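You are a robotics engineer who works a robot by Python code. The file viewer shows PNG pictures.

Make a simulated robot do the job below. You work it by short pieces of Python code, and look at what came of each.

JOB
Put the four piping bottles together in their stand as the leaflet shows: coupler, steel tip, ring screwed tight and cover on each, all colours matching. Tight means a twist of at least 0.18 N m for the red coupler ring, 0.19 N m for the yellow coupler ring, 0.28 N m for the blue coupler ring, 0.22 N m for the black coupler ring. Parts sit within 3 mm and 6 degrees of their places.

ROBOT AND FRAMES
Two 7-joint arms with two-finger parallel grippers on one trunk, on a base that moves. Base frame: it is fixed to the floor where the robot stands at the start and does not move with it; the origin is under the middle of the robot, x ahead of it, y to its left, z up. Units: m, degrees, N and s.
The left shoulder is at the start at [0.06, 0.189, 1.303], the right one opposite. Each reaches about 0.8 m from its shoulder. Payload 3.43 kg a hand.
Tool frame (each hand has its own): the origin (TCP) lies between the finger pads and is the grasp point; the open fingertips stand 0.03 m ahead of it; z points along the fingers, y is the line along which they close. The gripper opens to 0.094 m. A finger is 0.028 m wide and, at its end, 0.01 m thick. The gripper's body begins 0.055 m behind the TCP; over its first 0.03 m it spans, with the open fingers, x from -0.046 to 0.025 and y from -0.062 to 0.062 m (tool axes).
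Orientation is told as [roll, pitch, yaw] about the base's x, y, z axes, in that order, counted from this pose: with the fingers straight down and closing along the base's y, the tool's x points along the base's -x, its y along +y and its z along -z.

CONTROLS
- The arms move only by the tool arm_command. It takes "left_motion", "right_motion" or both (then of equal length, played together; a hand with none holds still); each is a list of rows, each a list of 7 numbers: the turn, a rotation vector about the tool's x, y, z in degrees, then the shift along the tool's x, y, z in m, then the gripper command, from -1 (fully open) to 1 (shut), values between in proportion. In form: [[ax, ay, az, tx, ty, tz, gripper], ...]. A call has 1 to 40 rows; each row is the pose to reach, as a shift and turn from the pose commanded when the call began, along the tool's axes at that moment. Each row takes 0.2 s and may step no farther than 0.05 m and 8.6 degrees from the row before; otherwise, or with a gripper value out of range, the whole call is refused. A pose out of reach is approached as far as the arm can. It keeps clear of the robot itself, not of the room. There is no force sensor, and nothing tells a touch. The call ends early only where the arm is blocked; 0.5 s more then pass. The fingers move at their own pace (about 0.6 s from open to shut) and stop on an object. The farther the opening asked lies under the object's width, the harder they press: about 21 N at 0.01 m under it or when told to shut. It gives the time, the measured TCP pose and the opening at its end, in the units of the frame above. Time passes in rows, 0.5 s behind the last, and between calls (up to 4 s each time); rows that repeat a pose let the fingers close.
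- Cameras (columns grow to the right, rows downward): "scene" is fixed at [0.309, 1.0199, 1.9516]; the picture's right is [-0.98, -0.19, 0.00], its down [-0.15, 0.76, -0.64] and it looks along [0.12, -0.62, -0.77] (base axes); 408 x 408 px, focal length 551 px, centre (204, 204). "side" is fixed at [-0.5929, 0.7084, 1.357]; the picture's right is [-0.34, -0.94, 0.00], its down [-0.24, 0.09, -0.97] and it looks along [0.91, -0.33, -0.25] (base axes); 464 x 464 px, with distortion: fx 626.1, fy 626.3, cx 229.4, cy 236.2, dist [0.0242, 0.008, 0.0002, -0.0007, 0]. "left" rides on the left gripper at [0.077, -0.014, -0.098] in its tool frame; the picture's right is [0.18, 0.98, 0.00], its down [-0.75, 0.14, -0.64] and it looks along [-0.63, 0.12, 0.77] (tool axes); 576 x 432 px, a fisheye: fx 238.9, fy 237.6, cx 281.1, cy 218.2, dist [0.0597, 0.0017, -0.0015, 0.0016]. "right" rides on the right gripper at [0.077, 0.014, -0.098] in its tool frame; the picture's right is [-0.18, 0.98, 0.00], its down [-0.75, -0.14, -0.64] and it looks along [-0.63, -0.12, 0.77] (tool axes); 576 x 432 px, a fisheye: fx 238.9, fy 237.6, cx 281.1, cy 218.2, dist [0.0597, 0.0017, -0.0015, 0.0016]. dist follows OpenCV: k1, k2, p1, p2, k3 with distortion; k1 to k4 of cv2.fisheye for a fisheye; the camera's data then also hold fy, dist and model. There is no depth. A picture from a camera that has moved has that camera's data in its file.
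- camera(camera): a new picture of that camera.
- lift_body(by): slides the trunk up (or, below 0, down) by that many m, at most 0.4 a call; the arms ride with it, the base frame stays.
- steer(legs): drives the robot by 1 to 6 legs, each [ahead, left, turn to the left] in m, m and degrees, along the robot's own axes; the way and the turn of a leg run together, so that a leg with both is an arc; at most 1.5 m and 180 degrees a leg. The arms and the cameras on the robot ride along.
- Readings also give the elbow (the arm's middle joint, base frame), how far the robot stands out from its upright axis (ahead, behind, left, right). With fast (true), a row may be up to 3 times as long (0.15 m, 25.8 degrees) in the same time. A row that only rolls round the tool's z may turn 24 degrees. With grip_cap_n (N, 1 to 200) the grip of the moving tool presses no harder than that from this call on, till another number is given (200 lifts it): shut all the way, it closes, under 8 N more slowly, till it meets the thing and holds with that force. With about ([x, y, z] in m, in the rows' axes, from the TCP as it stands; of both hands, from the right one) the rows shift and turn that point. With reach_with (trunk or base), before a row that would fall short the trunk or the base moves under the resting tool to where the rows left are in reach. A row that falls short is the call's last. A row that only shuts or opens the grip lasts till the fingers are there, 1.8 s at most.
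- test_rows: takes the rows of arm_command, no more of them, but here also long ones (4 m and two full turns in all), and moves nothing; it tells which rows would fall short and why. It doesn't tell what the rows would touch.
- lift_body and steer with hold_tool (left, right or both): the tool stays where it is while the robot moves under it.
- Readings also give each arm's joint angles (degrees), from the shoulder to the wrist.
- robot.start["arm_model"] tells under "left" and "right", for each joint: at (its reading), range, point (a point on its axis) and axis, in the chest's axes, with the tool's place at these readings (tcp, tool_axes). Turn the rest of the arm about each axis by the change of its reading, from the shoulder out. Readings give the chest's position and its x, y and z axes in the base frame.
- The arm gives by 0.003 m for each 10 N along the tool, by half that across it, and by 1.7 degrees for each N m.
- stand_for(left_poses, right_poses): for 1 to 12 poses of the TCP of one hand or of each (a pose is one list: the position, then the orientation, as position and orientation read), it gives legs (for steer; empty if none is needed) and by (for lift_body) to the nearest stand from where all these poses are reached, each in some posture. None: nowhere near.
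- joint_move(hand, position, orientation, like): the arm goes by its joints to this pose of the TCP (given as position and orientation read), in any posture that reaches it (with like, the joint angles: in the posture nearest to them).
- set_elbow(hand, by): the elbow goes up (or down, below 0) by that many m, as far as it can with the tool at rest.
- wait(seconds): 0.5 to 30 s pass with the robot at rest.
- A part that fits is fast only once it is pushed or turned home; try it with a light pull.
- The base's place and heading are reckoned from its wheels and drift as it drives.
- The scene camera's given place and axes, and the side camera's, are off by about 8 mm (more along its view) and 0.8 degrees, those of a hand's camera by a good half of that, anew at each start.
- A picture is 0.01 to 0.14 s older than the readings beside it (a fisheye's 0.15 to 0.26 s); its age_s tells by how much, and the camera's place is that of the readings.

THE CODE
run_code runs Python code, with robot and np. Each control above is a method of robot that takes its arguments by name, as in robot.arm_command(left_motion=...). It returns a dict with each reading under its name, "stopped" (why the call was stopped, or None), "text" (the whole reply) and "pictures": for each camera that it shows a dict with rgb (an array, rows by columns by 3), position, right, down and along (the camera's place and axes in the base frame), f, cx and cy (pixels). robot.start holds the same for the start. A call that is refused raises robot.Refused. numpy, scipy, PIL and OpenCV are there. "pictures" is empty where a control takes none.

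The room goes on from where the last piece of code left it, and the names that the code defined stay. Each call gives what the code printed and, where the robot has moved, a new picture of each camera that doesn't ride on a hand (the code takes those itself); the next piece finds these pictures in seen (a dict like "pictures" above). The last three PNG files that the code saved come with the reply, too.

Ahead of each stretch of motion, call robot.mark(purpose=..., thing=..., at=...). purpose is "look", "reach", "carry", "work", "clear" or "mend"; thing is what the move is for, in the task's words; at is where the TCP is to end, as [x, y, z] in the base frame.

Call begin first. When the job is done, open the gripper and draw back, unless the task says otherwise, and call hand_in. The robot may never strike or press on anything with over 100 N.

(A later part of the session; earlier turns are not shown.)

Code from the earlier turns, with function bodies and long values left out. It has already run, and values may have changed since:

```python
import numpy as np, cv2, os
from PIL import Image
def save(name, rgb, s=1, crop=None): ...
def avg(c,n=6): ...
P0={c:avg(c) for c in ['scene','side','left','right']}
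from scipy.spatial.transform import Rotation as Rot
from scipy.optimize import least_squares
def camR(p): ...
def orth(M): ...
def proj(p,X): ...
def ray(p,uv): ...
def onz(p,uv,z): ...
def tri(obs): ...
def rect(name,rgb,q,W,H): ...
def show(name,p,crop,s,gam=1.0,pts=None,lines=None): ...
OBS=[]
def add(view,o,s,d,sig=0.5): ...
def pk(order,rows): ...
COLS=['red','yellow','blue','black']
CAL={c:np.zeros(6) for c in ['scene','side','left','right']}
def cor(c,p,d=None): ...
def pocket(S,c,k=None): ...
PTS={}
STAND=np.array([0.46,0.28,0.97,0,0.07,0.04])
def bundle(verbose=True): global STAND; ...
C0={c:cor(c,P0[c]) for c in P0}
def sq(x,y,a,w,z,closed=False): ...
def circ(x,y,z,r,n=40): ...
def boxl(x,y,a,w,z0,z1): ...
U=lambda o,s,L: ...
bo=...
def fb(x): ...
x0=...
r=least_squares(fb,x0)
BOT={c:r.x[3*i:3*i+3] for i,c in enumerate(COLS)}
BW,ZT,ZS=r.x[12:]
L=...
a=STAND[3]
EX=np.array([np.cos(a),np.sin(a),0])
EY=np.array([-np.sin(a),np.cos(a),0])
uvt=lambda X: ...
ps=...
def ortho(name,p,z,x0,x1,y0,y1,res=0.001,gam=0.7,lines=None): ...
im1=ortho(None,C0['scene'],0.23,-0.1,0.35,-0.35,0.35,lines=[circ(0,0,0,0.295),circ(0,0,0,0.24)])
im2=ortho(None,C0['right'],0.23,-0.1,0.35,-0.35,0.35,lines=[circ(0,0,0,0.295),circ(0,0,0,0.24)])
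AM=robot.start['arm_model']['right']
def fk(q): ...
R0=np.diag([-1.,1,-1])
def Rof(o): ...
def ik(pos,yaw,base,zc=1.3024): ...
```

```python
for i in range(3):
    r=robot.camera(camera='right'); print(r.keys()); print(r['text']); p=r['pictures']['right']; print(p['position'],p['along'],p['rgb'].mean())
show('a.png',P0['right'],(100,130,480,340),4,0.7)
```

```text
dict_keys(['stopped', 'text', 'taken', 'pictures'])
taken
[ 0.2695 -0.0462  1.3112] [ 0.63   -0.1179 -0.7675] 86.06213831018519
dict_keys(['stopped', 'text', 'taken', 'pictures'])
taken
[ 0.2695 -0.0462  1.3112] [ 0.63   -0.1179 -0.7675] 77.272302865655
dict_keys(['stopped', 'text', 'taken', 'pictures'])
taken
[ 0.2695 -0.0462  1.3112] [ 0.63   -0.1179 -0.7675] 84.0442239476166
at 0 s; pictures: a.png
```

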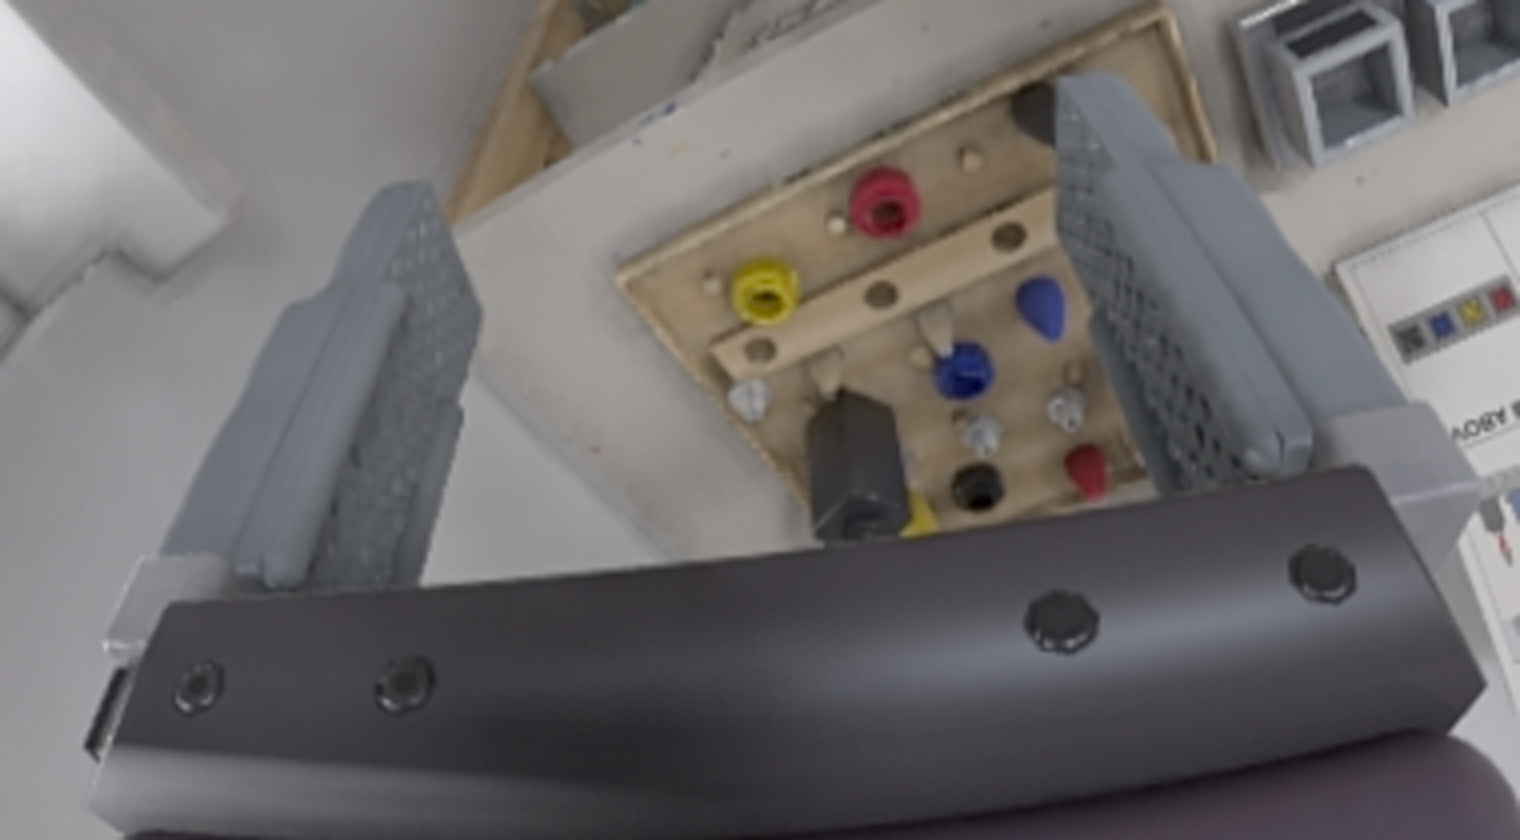

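```python
robot.mark(purpose='reach',thing='piping bottles',at=[0.254,0.285,1.214])
ST=robot.steer(legs=[[0.075,-0.117,78]])
print(ST['text'])
def snap(c='right',n=3):
    ims=[robot.camera(camera=c)['pictures'][c] for _ in range(n)]
    p=dict(ims[-1]); p['rgb']=np.mean([i['rgb'].astype(float) for i in ims],0).round().astype(np.uint8); return p
def mountof(p,r):
    R=Rof(r['right_orientation']); return ((p['position']-np.array(r['right_position']))@R*1e3).round(1),(camR(p)@R).round(3)
P1={c:snap(c) for c in ['right','left']}
print(mountof(P1['right'],ST)); print(mountof(P0['right'],robot.start))
save('a.png',P1['right']['rgb'],2); save('b.png',P1['left']['rgb'],2)
```

```text
clock: 3.8
left_position: [-0.0387, 0.4062, 1.1188]
left_orientation: [-0.1, 0.1, 74.9]
left_finger_gap: 0.094
left_joint angles: [13.4, 19.9, 21.6, 111.3, 0.0, 27.3, -13.4]
left_elbow: [-0.0416, 0.2484, 1.5499]
right_position: [0.2699, 0.2754, 1.2126]
right_orientation: [-0.1, 0.1, 74.9]
right_finger_gap: 0.0941
right_joint angles: [-23.9, 8.7, 9.2, 120.9, 0.0, 41.2, 24.0]
right_elbow: [0.3027, 0.0723, 1.5997]
trunk travel left (down, up): [-0.875, 0.115]
robot x, y, heading: [0.1193, -0.0454, 74.9]
stands out: [0.442, 0.257, 0.33, 0.275]
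chest position: [0.1186, -0.0414, 1.3034]
chest axes: [[0.2605, 0.9655, -0.0016], [-0.9655, 0.2605, -0.0005], [-0.0001, 0.0017, 1.0]]
(array([  76.5,   13.9, -100.5]), array([[-0.185,  0.983,  0.001],
       [-0.754, -0.141, -0.642],
       [-0.631, -0.119,  0.767]]))
(array([ 75.7,  15.6, -97. ]), array([[-0.184,  0.983,  0.001],
       [-0.753, -0.14 , -0.643],
       [-0.631, -0.119,  0.766]]))
at 4 s; pictures: scene, side, a.png, b.png
```

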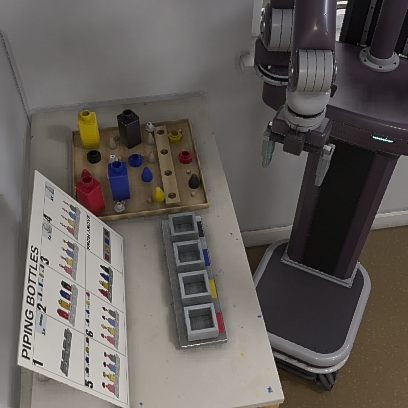

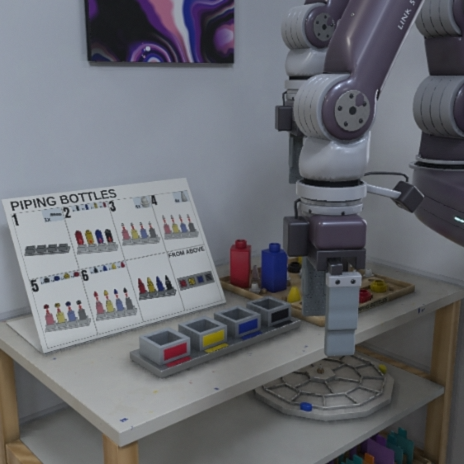

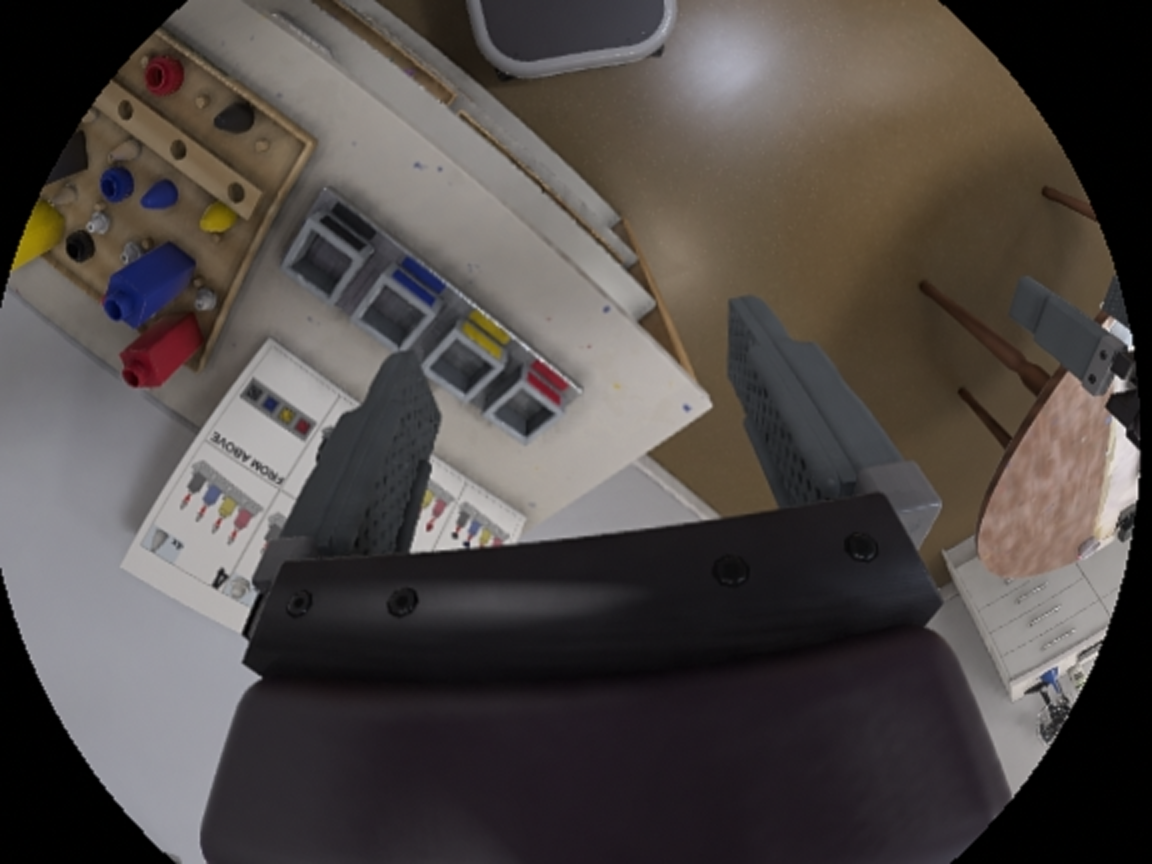

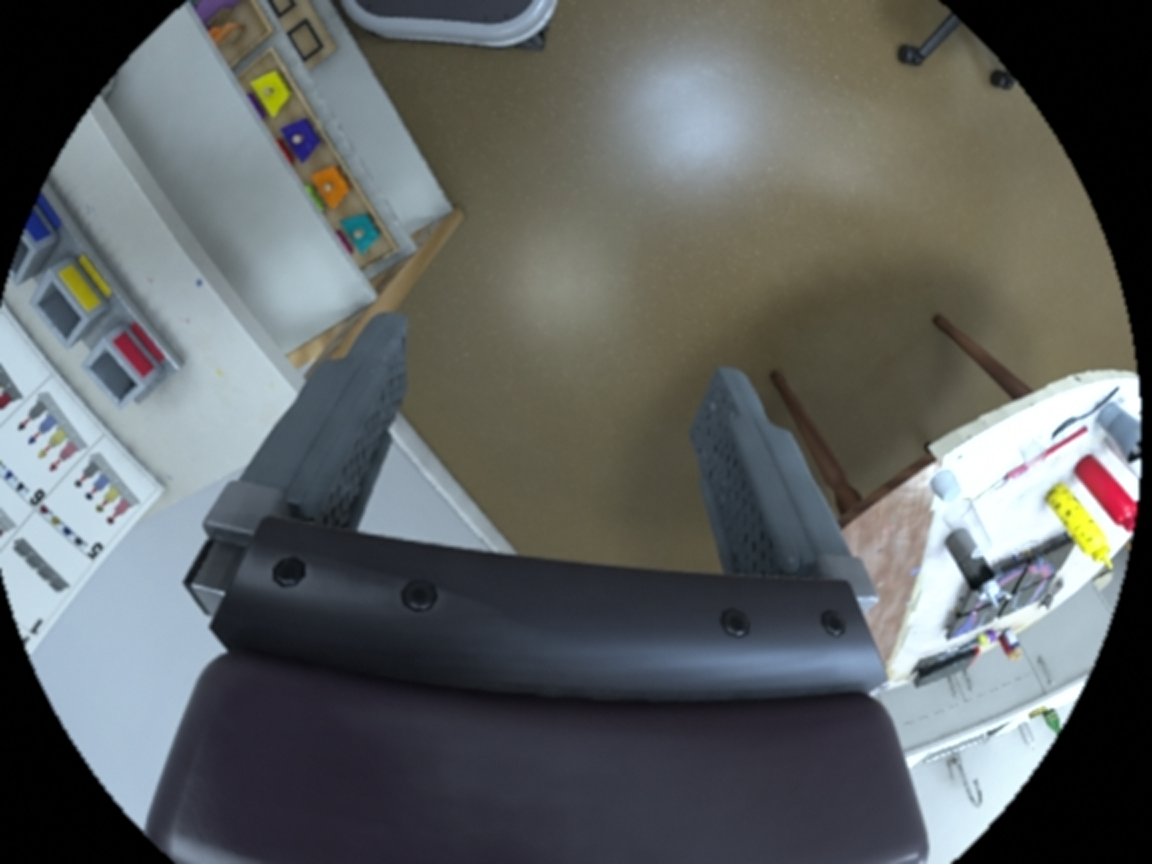

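```python
MNT=np.array([0.077,0.014,-0.098])
CMD={'p':P1['right']['position']-Rof([0,0,74.9])@MNT,'yaw':74.9,'w':0.094,'tilt':np.eye(3)}
print(CMD['p'])
LOG=[]
def Rcmd(yaw): return Rof([0,0,yaw])
def plan(wps,vmax=0.22,wmax=41.,acc=0.45,blend=0.03):
    # wps: list of dict(p,yaw,w,v) ; returns samples (x,y,z,yaw,w)
    cur=np.r_[CMD['p'],CMD['yaw'],CMD['w']]; K=[cur]; V=[]
    for w in wps:
        n=K[-1].copy()
        if 'p' in w: n[:3]=w['p']
        if 'd' in w: n[:3]+=w['d']
        if 'yaw' in w: n[3]=w['yaw']
        if 'w' in w: n[4]=w['w']
        K.append(n); V.append(w.get('v',vmax))
    K=np.array(K)
    ln=lambda a,b:max(np.linalg.norm(a[:3]-b[:3]),abs(a[3]-b[3])/wmax*vmax,1e-6)
    pts=[K[0]]; vs=[V[0]]
    for i in range(1,len(K)):
        if i<len(K)-1:
            l0,l1=ln(K[i-1],K[i]),ln(K[i],K[i+1]); b=min(wps[i-1].get('b',blend),0.5*l0,0.5*l1)
            A=K[i]+(K[i-1]-K[i])*b/l0; B=K[i]+(K[i+1]-K[i])*b/l1
        else: A=K[i]
        s=pts[-1]
        for t in np.linspace(0,1,60)[1:]: pts.append(s+(A-s)*t); vs.append(V[i-1])
        if i<len(K)-1:
            for t in np.linspace(0,1,20)[1:]: pts.append((1-t)**2*A+2*t*(1-t)*K[i]+t*t*B); vs.append(min(V[i-1]+(V[i]-V[i-1])*t,0.16))
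    pts=np.array(pts); vs=np.array(vs,float); ds=np.array([ln(a,b) for a,b in zip(pts[:-1],pts[1:])])
    vs[0]=0.02; vs[-1]=0.01
    for i in range(1,len(vs)): vs[i]=min(vs[i],np.sqrt(vs[i-1]**2+2*acc*ds[i-1]))
    for i in range(len(vs)-2,-1,-1): vs[i]=min(vs[i],np.sqrt(vs[i+1]**2+2*acc*0.7*ds[i]))
    T=np.r_[0,np.cumsum(ds/(0.5*(vs[1:]+vs[:-1])))]; n=max(1,int(np.ceil(T[-1]/0.2)))
    ts=np.linspace(0,T[-1],n+1)[1:]
    return np.c_[[np.interp(ts,T,pts[:,k]) for k in range(5)]].T
def rows_of(S):
    R=Rcmd(CMD['yaw'])
    return [[0.,0.,float(-(s[3]-CMD['yaw']))]+[float(v) for v in (s[:3]-CMD['p'])@R]+[float(np.clip(1-2*s[4]/0.094,-1,1))] for s in S]
def play(S,**kw):
    global LAST
    for k in range(0,len(S),40):
        s=S[k:k+40]
        LAST=r=robot.arm_command(right_motion=rows_of(s),**kw)
        CMD['p']=s[-1][:3].copy(); CMD['yaw']=float(s[-1][3]); CMD['w']=float(s[-1][4])
        LOG.append((CMD['p'].copy(),CMD['yaw'],r))
        print('t',r['clock'],'cmd',CMD['p'].round(4),round(CMD['yaw'],1),'err',((np.array(r['right_position'])-CMD['p'])*1e3).round(1),r['right_orientation'],'gap',r['right_finger_gap'],'q',r['right_joint angles'],'stop',r['stopped'])
        if r['stopped']: print(r['text']); raise RuntimeError('stopped')
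    return r
def go(*wps,test=False,kw={},**k):
    S=plan(list(wps),**k)
    if test: print(robot.test_rows(right_motion=rows_of(S[:40]))['text']); return S
    return play(S,**kw)
SN={}
def look(name,n=3):
    p=snap('right',n); p['cmd']=(CMD['p'].copy(),CMD['yaw']); p['read']=LAST; SN[name]=p
    R=Rof(LAST['right_orientation'])
    print(name,'cam-derived tcp err',((p['position']-R@MNT-CMD['p'])*1e3).round(1))
    return p
S=go(dict(p=[0.50,0.27,1.12],yaw=25),dict(p=[0.735,0.204,1.04],yaw=-25.8),dict(p=[0.738,0.204,0.955]),test=True); print(len(S))
robot.mark(purpose='reach',thing='red bottle',at=[0.738,0.204,0.955])
go(dict(p=[0.50,0.26,1.12],yaw=25))
p=look('r2'); save('a.png',p['rgb'],2); print(LAST['text'])
```

```text
[0.26997546 0.27609433 1.2152    ]
every row is in reach
18
t 6.6 cmd [0.5  0.26 1.12] 25.0 err [ 0.3 -3.1 -0.3] [-0.3, -0.1, 25.2] gap 0.0941 q [17.1, 22.4, 16.6, 113.9, -0.6, 27.0, 33.1] stop None
r2 cam-derived tcp err [ 2.5 -1.7  0.5]
clock: 6.6
left_position: [-0.0372, 0.4043, 1.1176]
left_orientation: [0.0, 0.0, 74.9]
left_finger_gap: 0.094
left_joint angles: [13.4, 19.8, 21.6, 111.4, 0.0, 27.3, -13.5]
left_elbow: [-0.0434, 0.2463, 1.549]
right_position: [0.5003, 0.2569, 1.1197]
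right_orientation: [-0.3, -0.1, 25.2]
right_finger_gap: 0.0941
right_joint angles: [17.1, 22.4, 16.6, 113.9, -0.6, 27.0, 33.1]
right_elbow: [0.4183, 0.1257, 1.5503]
right joints allow a turn about the tool's z of: [140.0, -200.0]
trunk travel left (down, up): [-0.875, 0.115]
robot x, y, heading: [0.1193, -0.0454, 74.9]
stands out: [0.445, 0.257, 0.329, 0.342]
chest position: [0.1195, -0.0405, 1.3029]
chest axes: [[0.2608, 0.9654, -0.0015], [-0.9654, 0.2608, 0.0001], [0.0005, 0.0015, 1.0]]
at 7 s; pictures: scene, side, a.png
```

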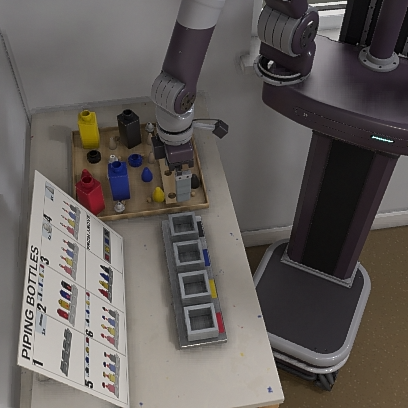

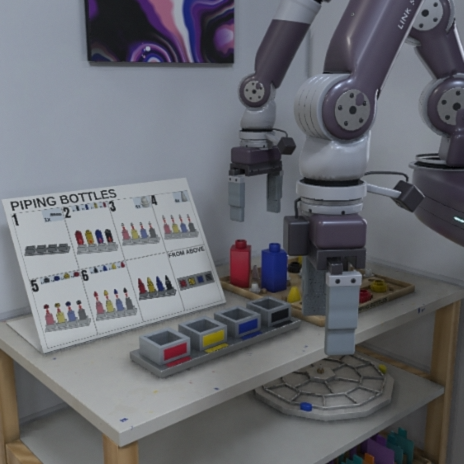

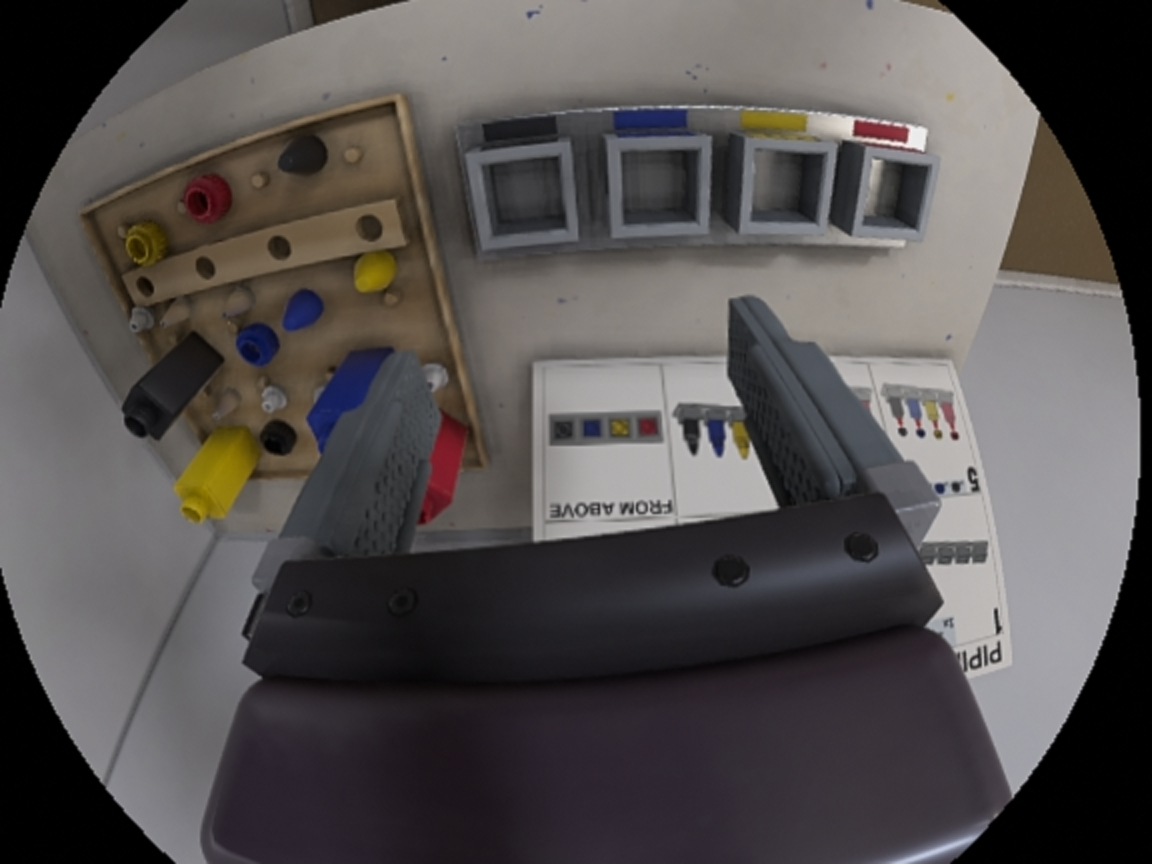

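```python
SN['r1']=P1['right']; SN['r1']['cmd']=(P1['right']['position']-Rof([0,0,74.9])@MNT,74.9); SN['r1']['read']=ST
def standlines(S=None):
    S=STAND if S is None else S
    return [sq(*pocket(S,c)[:2],S[3],S[5],S[2],True) for c in COLS]
def dense(L,n=8):
    return np.concatenate([np.linspace(a,b,n) for a,b in zip(L[:-1],L[1:])])
q=cor('right',SN['r2'])
show('a.png',q,(220,0,490,140),5,0.8,lines=[dense(l) for l in standlines()],pts=list(PTS.values()))
show('b.png',q,(30,35,250,270),5,0.8,pts=list(PTS.values()))
show('c.png',cor('right',SN['r1']),(40,20,320,230),5,0.8,lines=[dense(l) for l in standlines()],pts=list(PTS.values()))
```

```text
at 7 s; pictures: a.png, b.png, c.png
```

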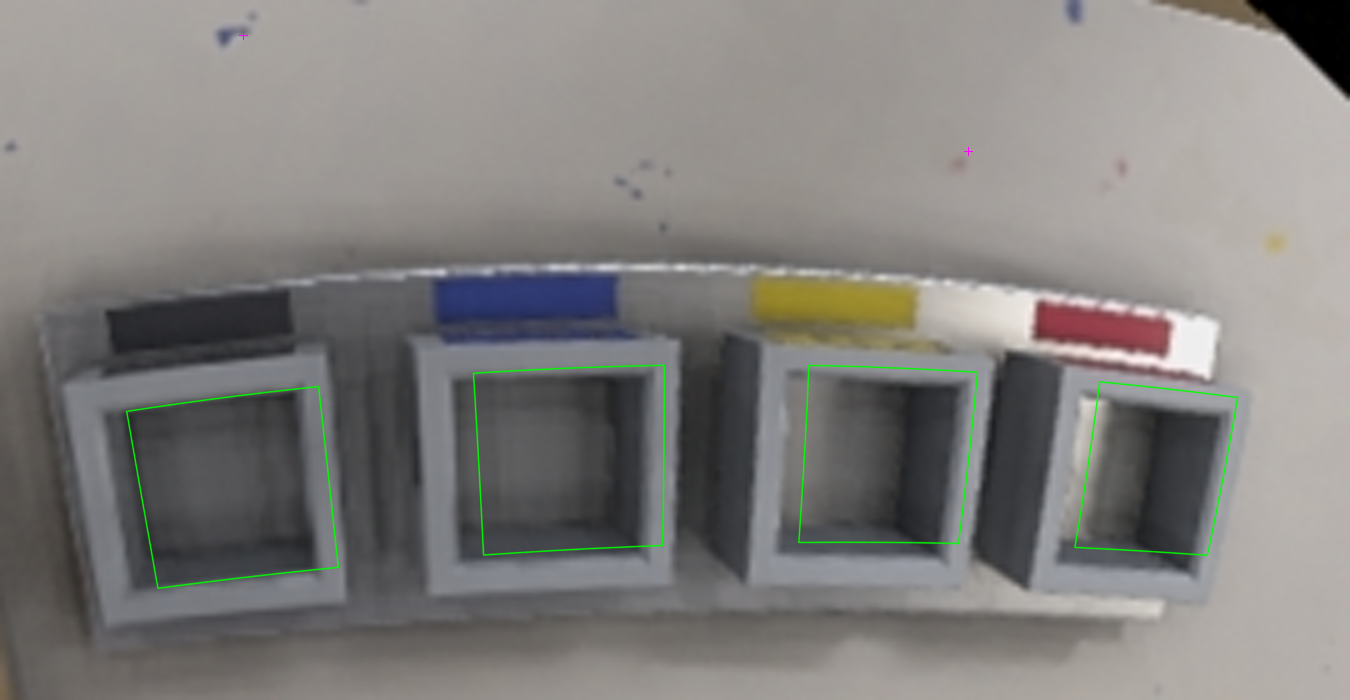

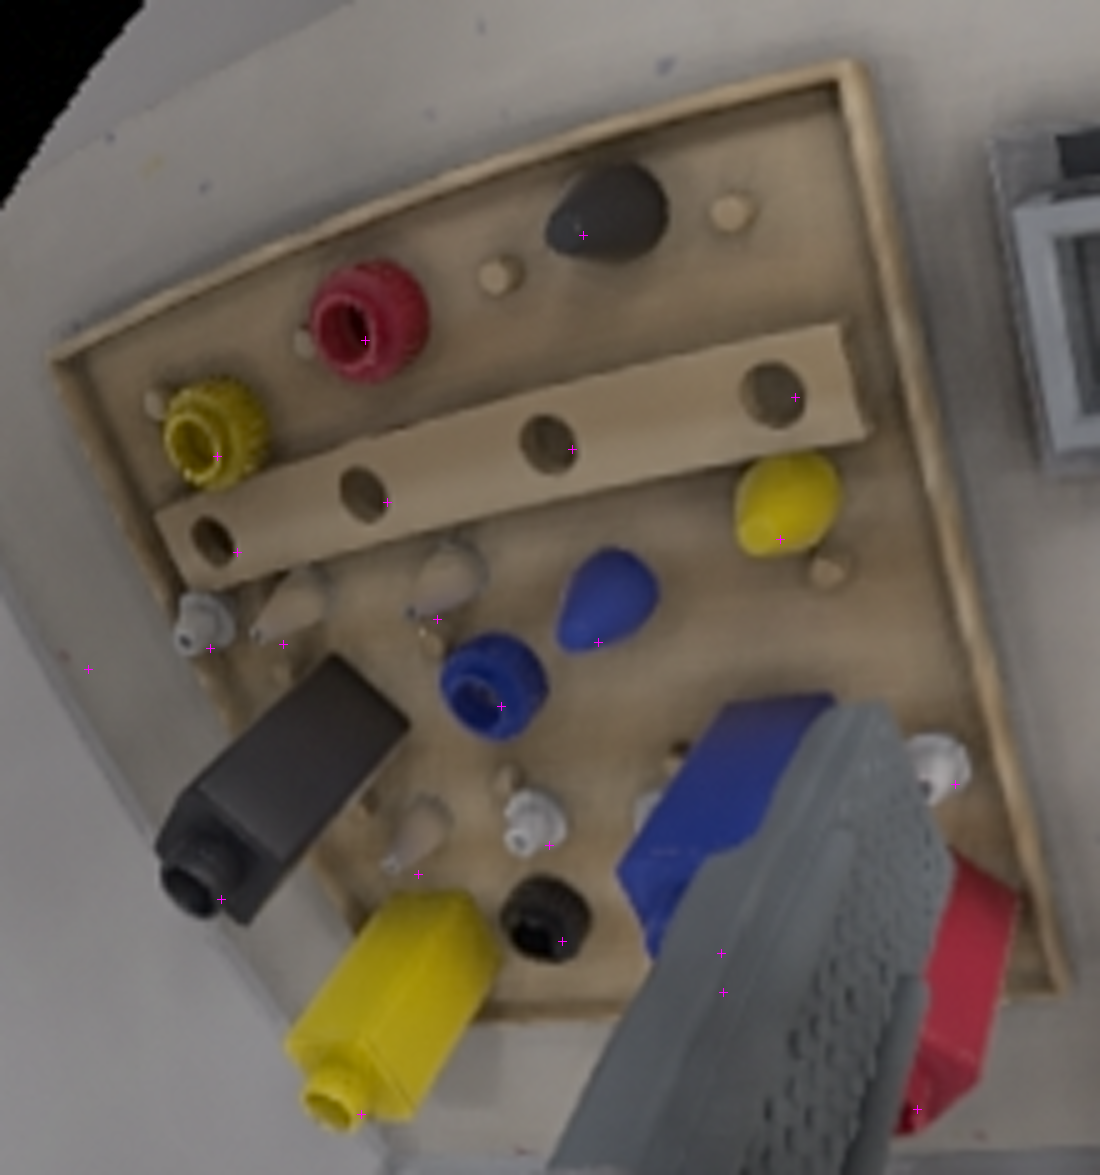

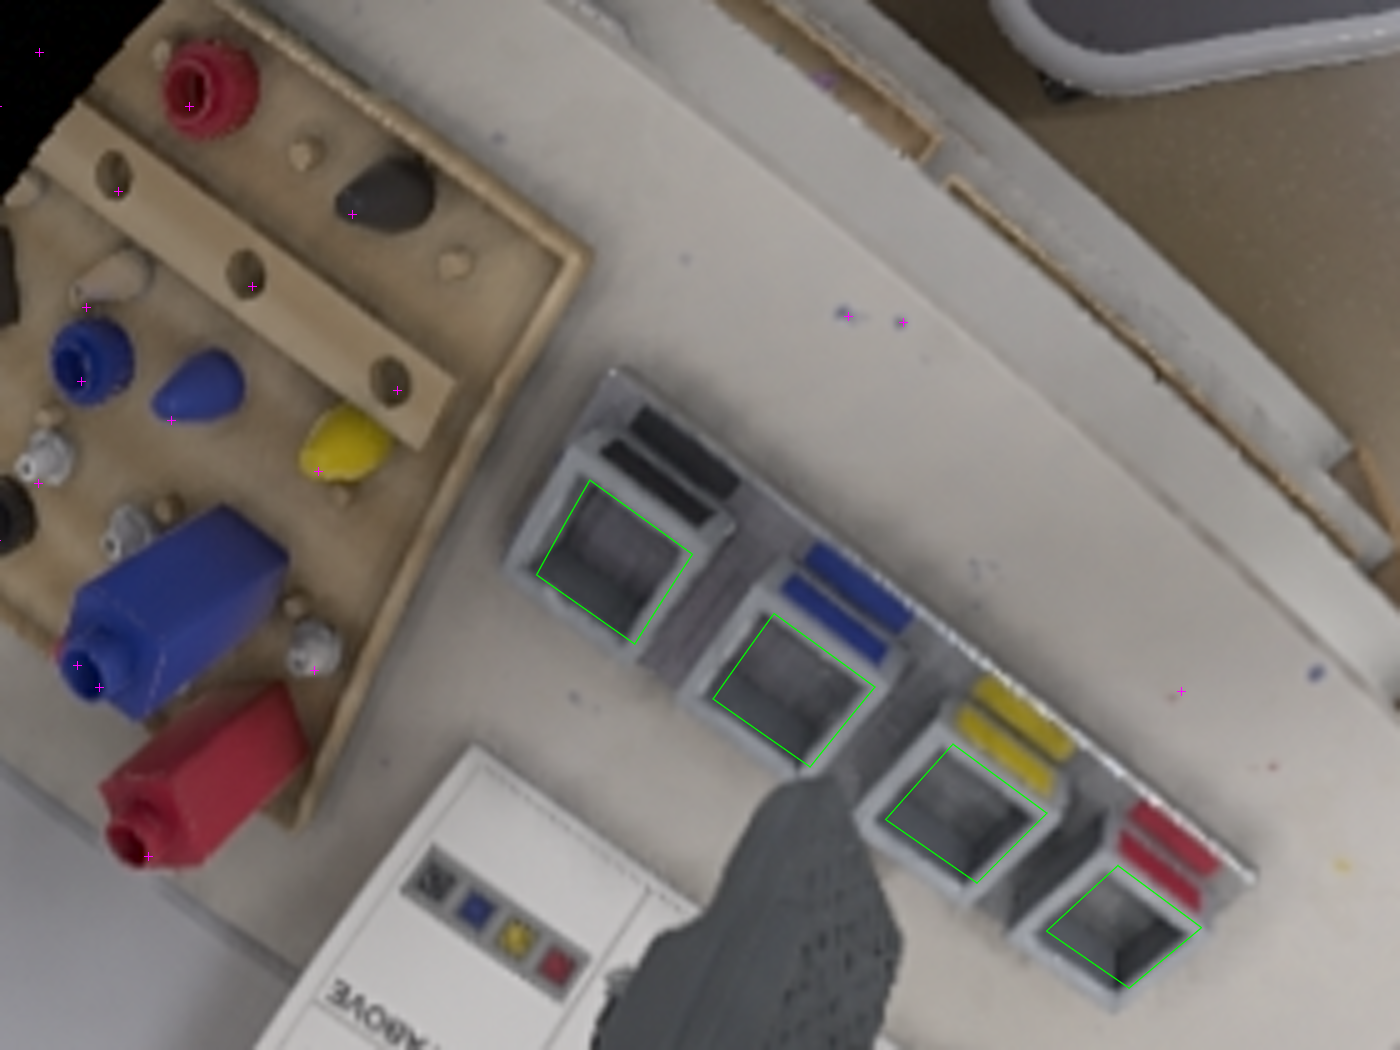

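```python
from scipy.ndimage import map_coordinates, gaussian_filter
add('r2',(220,0),5,pk(['FR','FL','BL','BR'],{'black':[(104,413),(296,389),(315,568),(134,591)],'blue':[(450,378),(645,375),(643,558),(459,560)],'yellow':[(784,376),(963,387),(941,560),(775,556)],'red':[(1080,395),(1222,413),(1191,573),(1057,566)]}))
add('r2',(220,0),5,{'spA':(228,36),'spP':(958,164),'spC':(1074,10),'spD':(1121,168),'spY':(1275,242),'spE':(10,147)},0.35)
add('r2',(30,35),5,{'H1':(213,542),'H2':(363,495),'H3':(549,444),'H4':(773,395)},0.3)
add('r2',(30,35),5,{'r_red':(342,329),'r_yellow':(195,445),'r_blue':(478,700),'r_black':(537,935),'c1':(185,641),'c2':(520,843),'t1':(256,634),'t2':(411,613),'t3':(390,865),'b_black':(187,893),'b_yellow':(328,1108),'v_black':(563,232),'v_blue':(574,636),'v_yellow':(757,537),'spotR':(64,657)})
add('r1',(40,20),5,{'H2':(113,176),'H3':(245,273),'H4':(390,381),'spA':(843,313),'spB':(901,322),'spP':(1173,697),'spC':(1316,673),'spD':(1273,766),'spY':(1342,864),'spE':(685,259)},0.35)
add('r1',(40,20),5,{'r_red':(187,90),'r_blue':(74,367),'c2':(27,466),'c3':(113,543),'c4':(307,662),'t2':(77,292),'b_blue':(84,674),'b_red':(127,847),'v_black':(347,205),'v_blue':(163,406),'v_yellow':(311,463)})
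add('r0',(245,120),6,{'c3':(736,692)})
# camera states: VW[name]=picture dict with the fitted pose
VW={'sc0':dict(C0['scene']),'si0':dict(C0['side']),'l0':dict(C0['left']),'r0':dict(C0['right'])}
RM0=orth(camR(SN['r2'])@Rof(SN['r2']['read']['right_orientation']))   # rows: camera axes in tool frame
print(RM0.round(4))
RM0=orth(np.array([[-0.1843,0.9829,0],[-0.7535,-0.1413,-0.6421],[-0.6311,-0.1183,0.7666]]))
HE=CAL['right'].copy()
def mount(h): return Rot.from_rotvec(h[:3]).as_matrix().T@RM0, MNT+h[3:]@RM0
def setpose(p,R,t):
    q=dict(p); q['right'],q['down'],q['along']=R; q['position']=t; return q
def toolR(p): return (RM0.T@orth(camR(p))).T if 'Rt' not in p else p['Rt']
def fromtool(p,h=None):
    Rm,tm=mount(HE if h is None else h); Rt=toolR(p); q=setpose(p,Rm@Rt.T,p['cmd'][0]+Rt@tm); q['Rt']=Rt; return q
def tcp_of(q,h=None):
    Rm,tm=mount(HE if h is None else h); Rt=(Rm.T@orth(camR(q))).T; return q['position']-Rt@tm,Rt
def intool(p,h=None): return setpose(p,*mount(HE if h is None else h))
for n in ['r1','r2']: VW[n]=fromtool(SN[n])
EDG={}; TOOLOBS=[]
def edgeX(S,E):  # E rows: pocket idx, local x,y (in half widths)
    x,y,z,a,pitch,w=S[:6]; ex=np.array([np.cos(a),np.sin(a),0]); ey=np.array([-np.sin(a),np.cos(a),0])
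    return np.array([x,y,z])+np.outer((1.5-E[:,0])*pitch+E[:,2]*w/2,ey)+np.outer(E[:,1]*w/2,ex)
def subedge(gray,uv,n,rng=2.0,sign=1):
    ts=np.arange(-rng-0.5,rng+0.51,0.125); t=np.c_[-n[:,1],n[:,0]]; prof=0
    for o in (-1,0,1):
        q=uv[:,None,:]+ts[None,:,None]*n[:,None,:]+o*t[:,None,:]-0.5
        prof=prof+map_coordinates(gray,[q[...,1],q[...,0]],order=3,mode='nearest')/3
    g=(prof[:,8:]-prof[:,:-8]); g=np.abs(g) if sign==0 else g*sign
    tt=ts[4:-4]; k=g.argmax(1); ok=(k>0)&(k<len(tt)-1)
    return tt[k],g.max(1),ok
def measure_pockets(v,cols=COLS,rng=2.0,mask=None):
    q=VW[v]; gray=q['rgb'].astype(float).mean(2); E=[];N=[]
    for c in cols:
        for d in [(1,0),(-1,0),(0,1),(0,-1)]:
            for s in np.linspace(-0.8,0.8,7): E.append([COLS.index(c),d[0]+s*d[1],d[1]+s*d[0]]); N.append([0,d[0],d[1]])
    E=np.array(E);N=np.array(N,float); uv=proj(q,edgeX(STAND,E)); t=proj(q,edgeX(STAND,E+0.01*N[:,[0,2,1]]))-uv; o=proj(q,edgeX(STAND,E+0.01*N))-uv
    n=np.c_[-t[:,1],t[:,0]]; n/=np.linalg.norm(n,axis=1)[:,None]; n*=np.sign((n*o).sum(1))[:,None]
    off,g,ok=subedge(gray,uv,n,rng); ok&=g>6
    if mask is not None: ok&=mask(uv)
    EDG[v]=(E[ok],(uv+off[:,None]*n)[ok],n[ok]); print(v,'edges',ok.sum(),'rms',np.sqrt(np.mean(off[ok]**2)).round(2))
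def bundle2(verbose=False):
    global STAND,HE
    vs=list(VW); names=sorted({o[1] for o in OBS if not o[1].startswith('pk_')}); names=[n for n in names if sum(o[1]==n for o in OBS)>=2]
    for n in names:
        if n not in PTS: PTS[n]=tri([(VW[o[0]],o[2]) for o in OBS if o[1]==n])[0]
    nv=6*len(vs); x0=np.r_[np.zeros(nv),HE,STAND,np.concatenate([PTS[n] for n in names])]
    byv={v:[o for o in OBS if o[0]==v and ((o[1].startswith('pk_') and v not in EDG) or o[1] in names)] for v in vs}
    UV={v:np.array([o[2] for o in byv[v]]) for v in vs}; SG={v:np.array([o[3] for o in byv[v]]) for v in vs}; idx={n:i for i,n in enumerate(names)}
    def res(x,det=False):
        h=x[nv:nv+6]; S=x[nv+6:nv+12]; Q=x[nv+12:].reshape(-1,3); out=[];dd=[]
        for i,v in enumerate(vs):
            q=cor(None,VW[v],x[6*i:6*i+6])
            if byv[v]:
                e=proj(q,[pocket(S,*o[1].split('_')[1:]) if o[1].startswith('pk_') else Q[idx[o[1]]] for o in byv[v]])-UV[v]
                out.append((e/SG[v][:,None]).ravel()); dd+=list(zip(byv[v],e))
            if v in EDG:
                E,m,n=EDG[v]; out.append(((proj(q,edgeX(S,E))-m)*n).sum(1)/0.6)
            if 'cmd' in q:
                t,Rt=tcp_of(q,h); out.append((t-q['cmd'][0])/q.get('psig',0.0007)); out.append(Rot.from_matrix(Rt@q['Rt'].T).as_rotvec()/np.radians(0.08))
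        out.append(h/np.r_[[np.radians(0.4)]*3,0.003,0.003,0.004])
        for f in TOOLOBS: out.append(f(h))
        return dd if det else np.concatenate(out)
    r=least_squares(res,x0,loss='soft_l1',f_scale=2.0,x_scale='jac',max_nfev=40); x=r.x
    sd=np.sqrt(np.diag(np.linalg.pinv(r.jac.T@r.jac))); dd=res(x,True)
    for i,v in enumerate(vs): VW[v]=cor(None,VW[v],x[6*i:6*i+6])
    HE=x[nv:nv+6]; STAND=x[nv+6:nv+12]
    print('HE',np.degrees(HE[:3]).round(2),(HE[3:]*1e3).round(1),'sd',np.degrees(sd[nv:nv+3]).round(2),(sd[nv+3:nv+6]*1e3).round(1),'mount',(mount(HE)[1]*1e3).round(1))
    print('stand',STAND.round(4),'yaw',np.degrees(STAND[3]).round(2),'sd',sd[nv+6:nv+12].round(4))
    for v in vs:
        if 'cmd' in VW[v]:
            t,Rt=tcp_of(VW[v]); print(' ',v,'tcp-cmd',((t-VW[v]['cmd'][0])*1e3).round(1),np.degrees(Rot.from_matrix(Rt@VW[v]['Rt'].T).as_rotvec()).round(2))
    for i,n in enumerate(names):
        PTS[n]=x[nv+12+3*i:nv+15+3*i]
        if verbose: print(n,PTS[n].round(4))
    print('rms',np.sqrt(np.mean([e**2 for o,e in dd])).round(2),[(o[0],o[1],e.round(1).tolist()) for o,e in dd if np.abs(e).max()>2.4*o[3]])
VW['r1']['psig']=0.0012
bundle2()
for v in ['r1','r2','r0','l0','sc0','si0']: measure_pockets(v)
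bundle2(True)
p=VW['r2']; qt=intool(p)
def fingerlines(gap):
    L=[]
    for s in (1,-1):
        y=s*gap/2; L.append(dense(np.array([[0.014,y,-0.02],[0.014,y,0.03],[-0.014,y,0.03],[-0.014,y,-0.02]]))); L.append(dense(np.array([[0.014,y,0.03],[0.014,y+s*0.01,0.03],[0.014,y+s*0.01,0.0]])))
    return L
show('a.png',qt,(140,130,440,300),5,0.8,lines=fingerlines(0.094))
show('b.png',p,(220,0,490,140),5,0.8,lines=[dense(l) for l in standlines()],pts=list(PTS.values()))
```

```text
[[-1.858e-01  9.826e-01  3.000e-04]
 [-7.539e-01 -1.424e-01 -6.414e-01]
 [-6.302e-01 -1.194e-01  7.672e-01]]
HE [-0.76  0.   -0.17] [-0.5  1.4  2.2] sd [0.19 0.27 0.3 ] [2.5 2.7 3.5] mount [ 74.7  13.  -97.3]
stand [0.4548 0.352  0.9101 0.3479 0.0847 0.0474] yaw 19.93 sd [0.0028 0.0037 0.0056 0.0069 0.001  0.0006]
  r1 tcp-cmd [-0.1  0.3 -0.2] [ 0.01  0.   -0.01]
  r2 tcp-cmd [ 0.  -0.1  0.1] [-0.01 -0.01  0.02]
rms 0.35 [('si0', 'pk_red_FR', [1.9, -0.1]), ('si0', 'pk_yellow_FR', [1.7, -0.1]), ('si0', 'pk_blue_BL', [-1.3, -0.1]), ('si0', 'pk_black_FR', [1.4, 0.2])]
r1 edges 112 rms 0.27
r2 edges 110 rms 0.61
r0 edges 112 rms 0.25
l0 edges 112 rms 0.35
sc0 edges 112 rms 0.44
si0 edges 112 rms 0.29
HE [-0.85  0.02 -0.14] [-0.3  1.4  2.1] sd [0.16 0.26 0.29] [2.4 2.7 3.4] mount [ 74.7  13.2 -97.3]
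stand [0.455  0.353  0.9101 0.3466 0.085  0.0479] yaw 19.86 sd [0.0028 0.0036 0.0055 0.0067 0.001  0.0006]
  r1 tcp-cmd [-0.2  0.3 -0.2] [-0.02 -0.03  0.01]
  r2 tcp-cmd [ 0.1 -0.1  0.1] [ 0.03 -0.02 -0.  ]
H1 [ 0.6321 -0.1011  0.8795]
H2 [ 0.605  -0.0259  0.8791]
H3 [0.5777 0.0493 0.8787]
H4 [0.5505 0.1246 0.8789]
b_black [ 0.7072 -0.0562  0.9797]
b_blue [0.6826 0.1349 0.9794]
b_red [0.7374 0.1967 0.9811]
b_yellow [ 0.8151 -0.032   0.9793]
c1 [ 0.6681 -0.1142  0.8936]
c2 [0.7331 0.0305 0.8946]
c3 [0.7197 0.0867 0.8937]
c4 [0.6693 0.1895 0.8943]
r_black [0.7872 0.027  0.8914]
r_blue [0.6731 0.0194 0.8915]
r_red [ 0.5426 -0.0174  0.8913]
r_yellow [ 0.5883 -0.0901  0.8901]
spA [0.3846 0.207  0.8609]
spB [0.3681 0.2202 0.8611]
spC [0.2908 0.4203 0.8608]
spD [0.325  0.4538 0.8605]
spE [0.4247 0.1575 0.8627]
spP [0.3491 0.4044 0.8619]
spY [0.317  0.5143 0.8618]
spotR [ 0.7102 -0.2286  0.8652]
t1 [ 0.6515 -0.0639  0.9052]
t2 [0.6327 0.0066 0.9044]
t3 [ 0.7507 -0.0266  0.9053]
v_black [0.503  0.0692 0.905 ]
v_blue [0.63   0.0692 0.9062]
v_red [0.7839 0.1036 0.9062]
v_yellow [0.5839 0.1316 0.907 ]
rms 0.24 []
at 7 s; pictures: a.png, b.png
```

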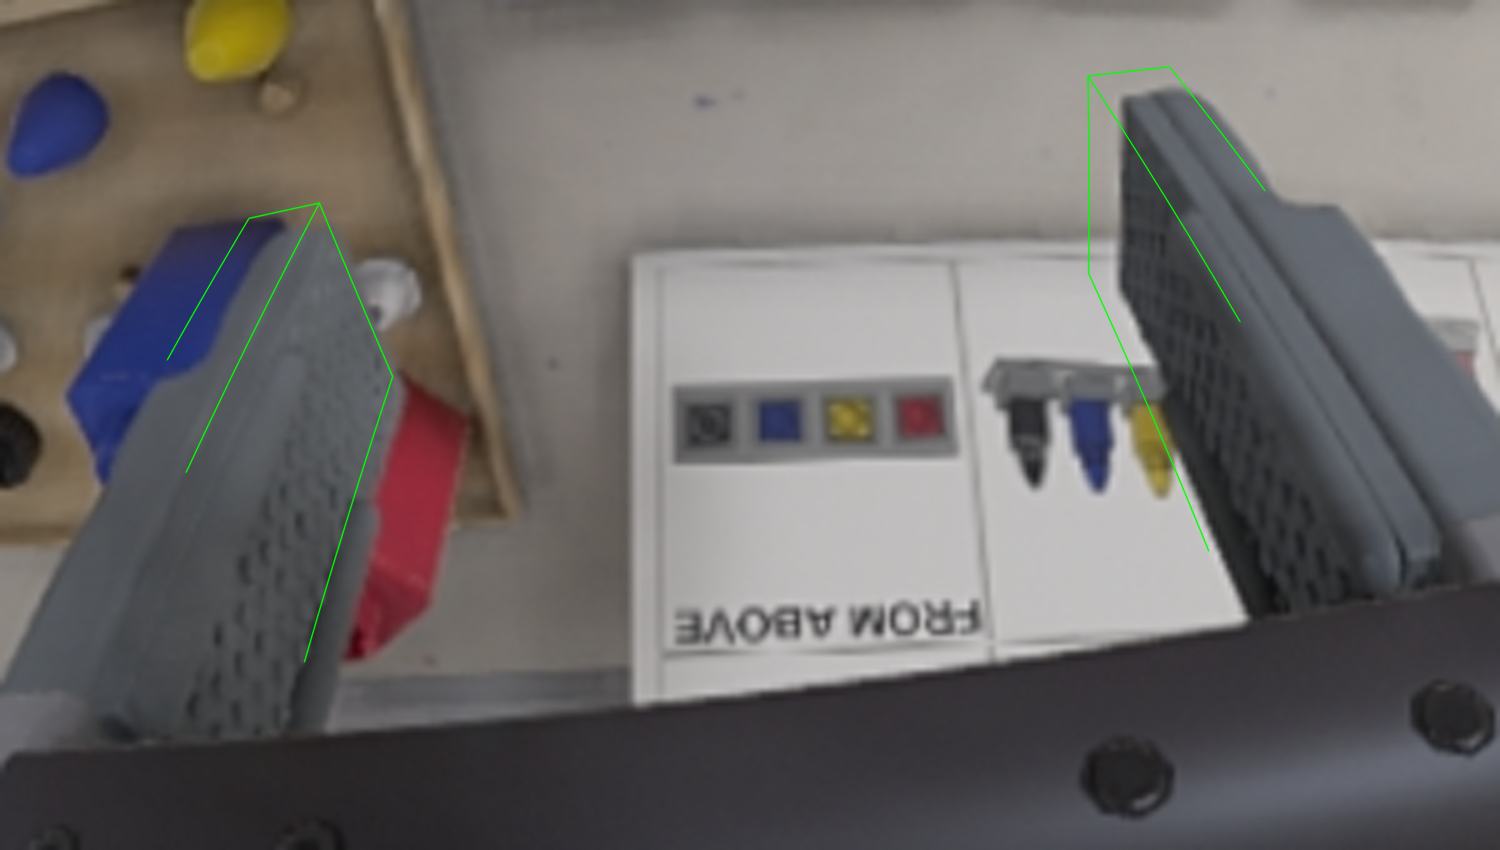

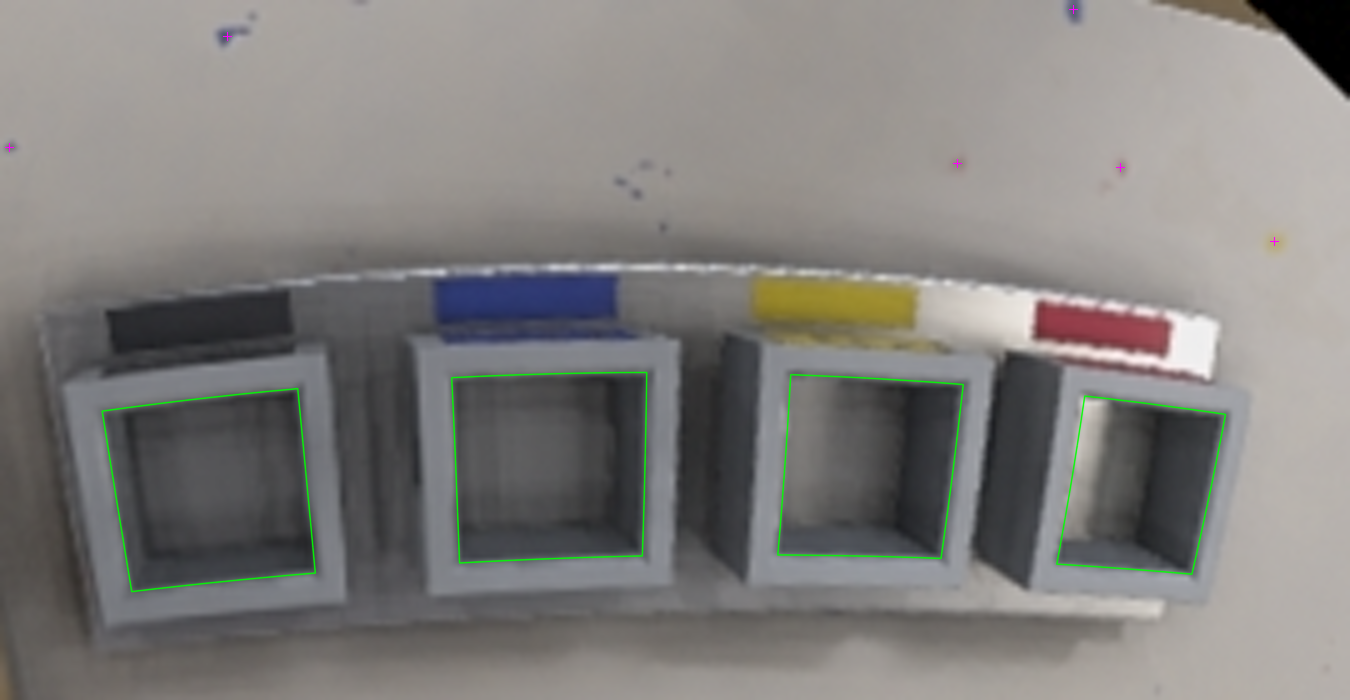

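```python
im=np.mean([SN['r1']['rgb'],P0['right']['rgb'],SN['r2']['rgb']],0).astype(np.uint8)
show('a.png',SN['r1'],(345,135,405,215),12,0.7)
show('b.png',SN['r1'],(180,160,240,240),12,0.7)
show('c.png',{'rgb':im},(115,235,485,345),4,0.6)
```

```text
at 7 s; pictures: a.png, b.png, c.png
```

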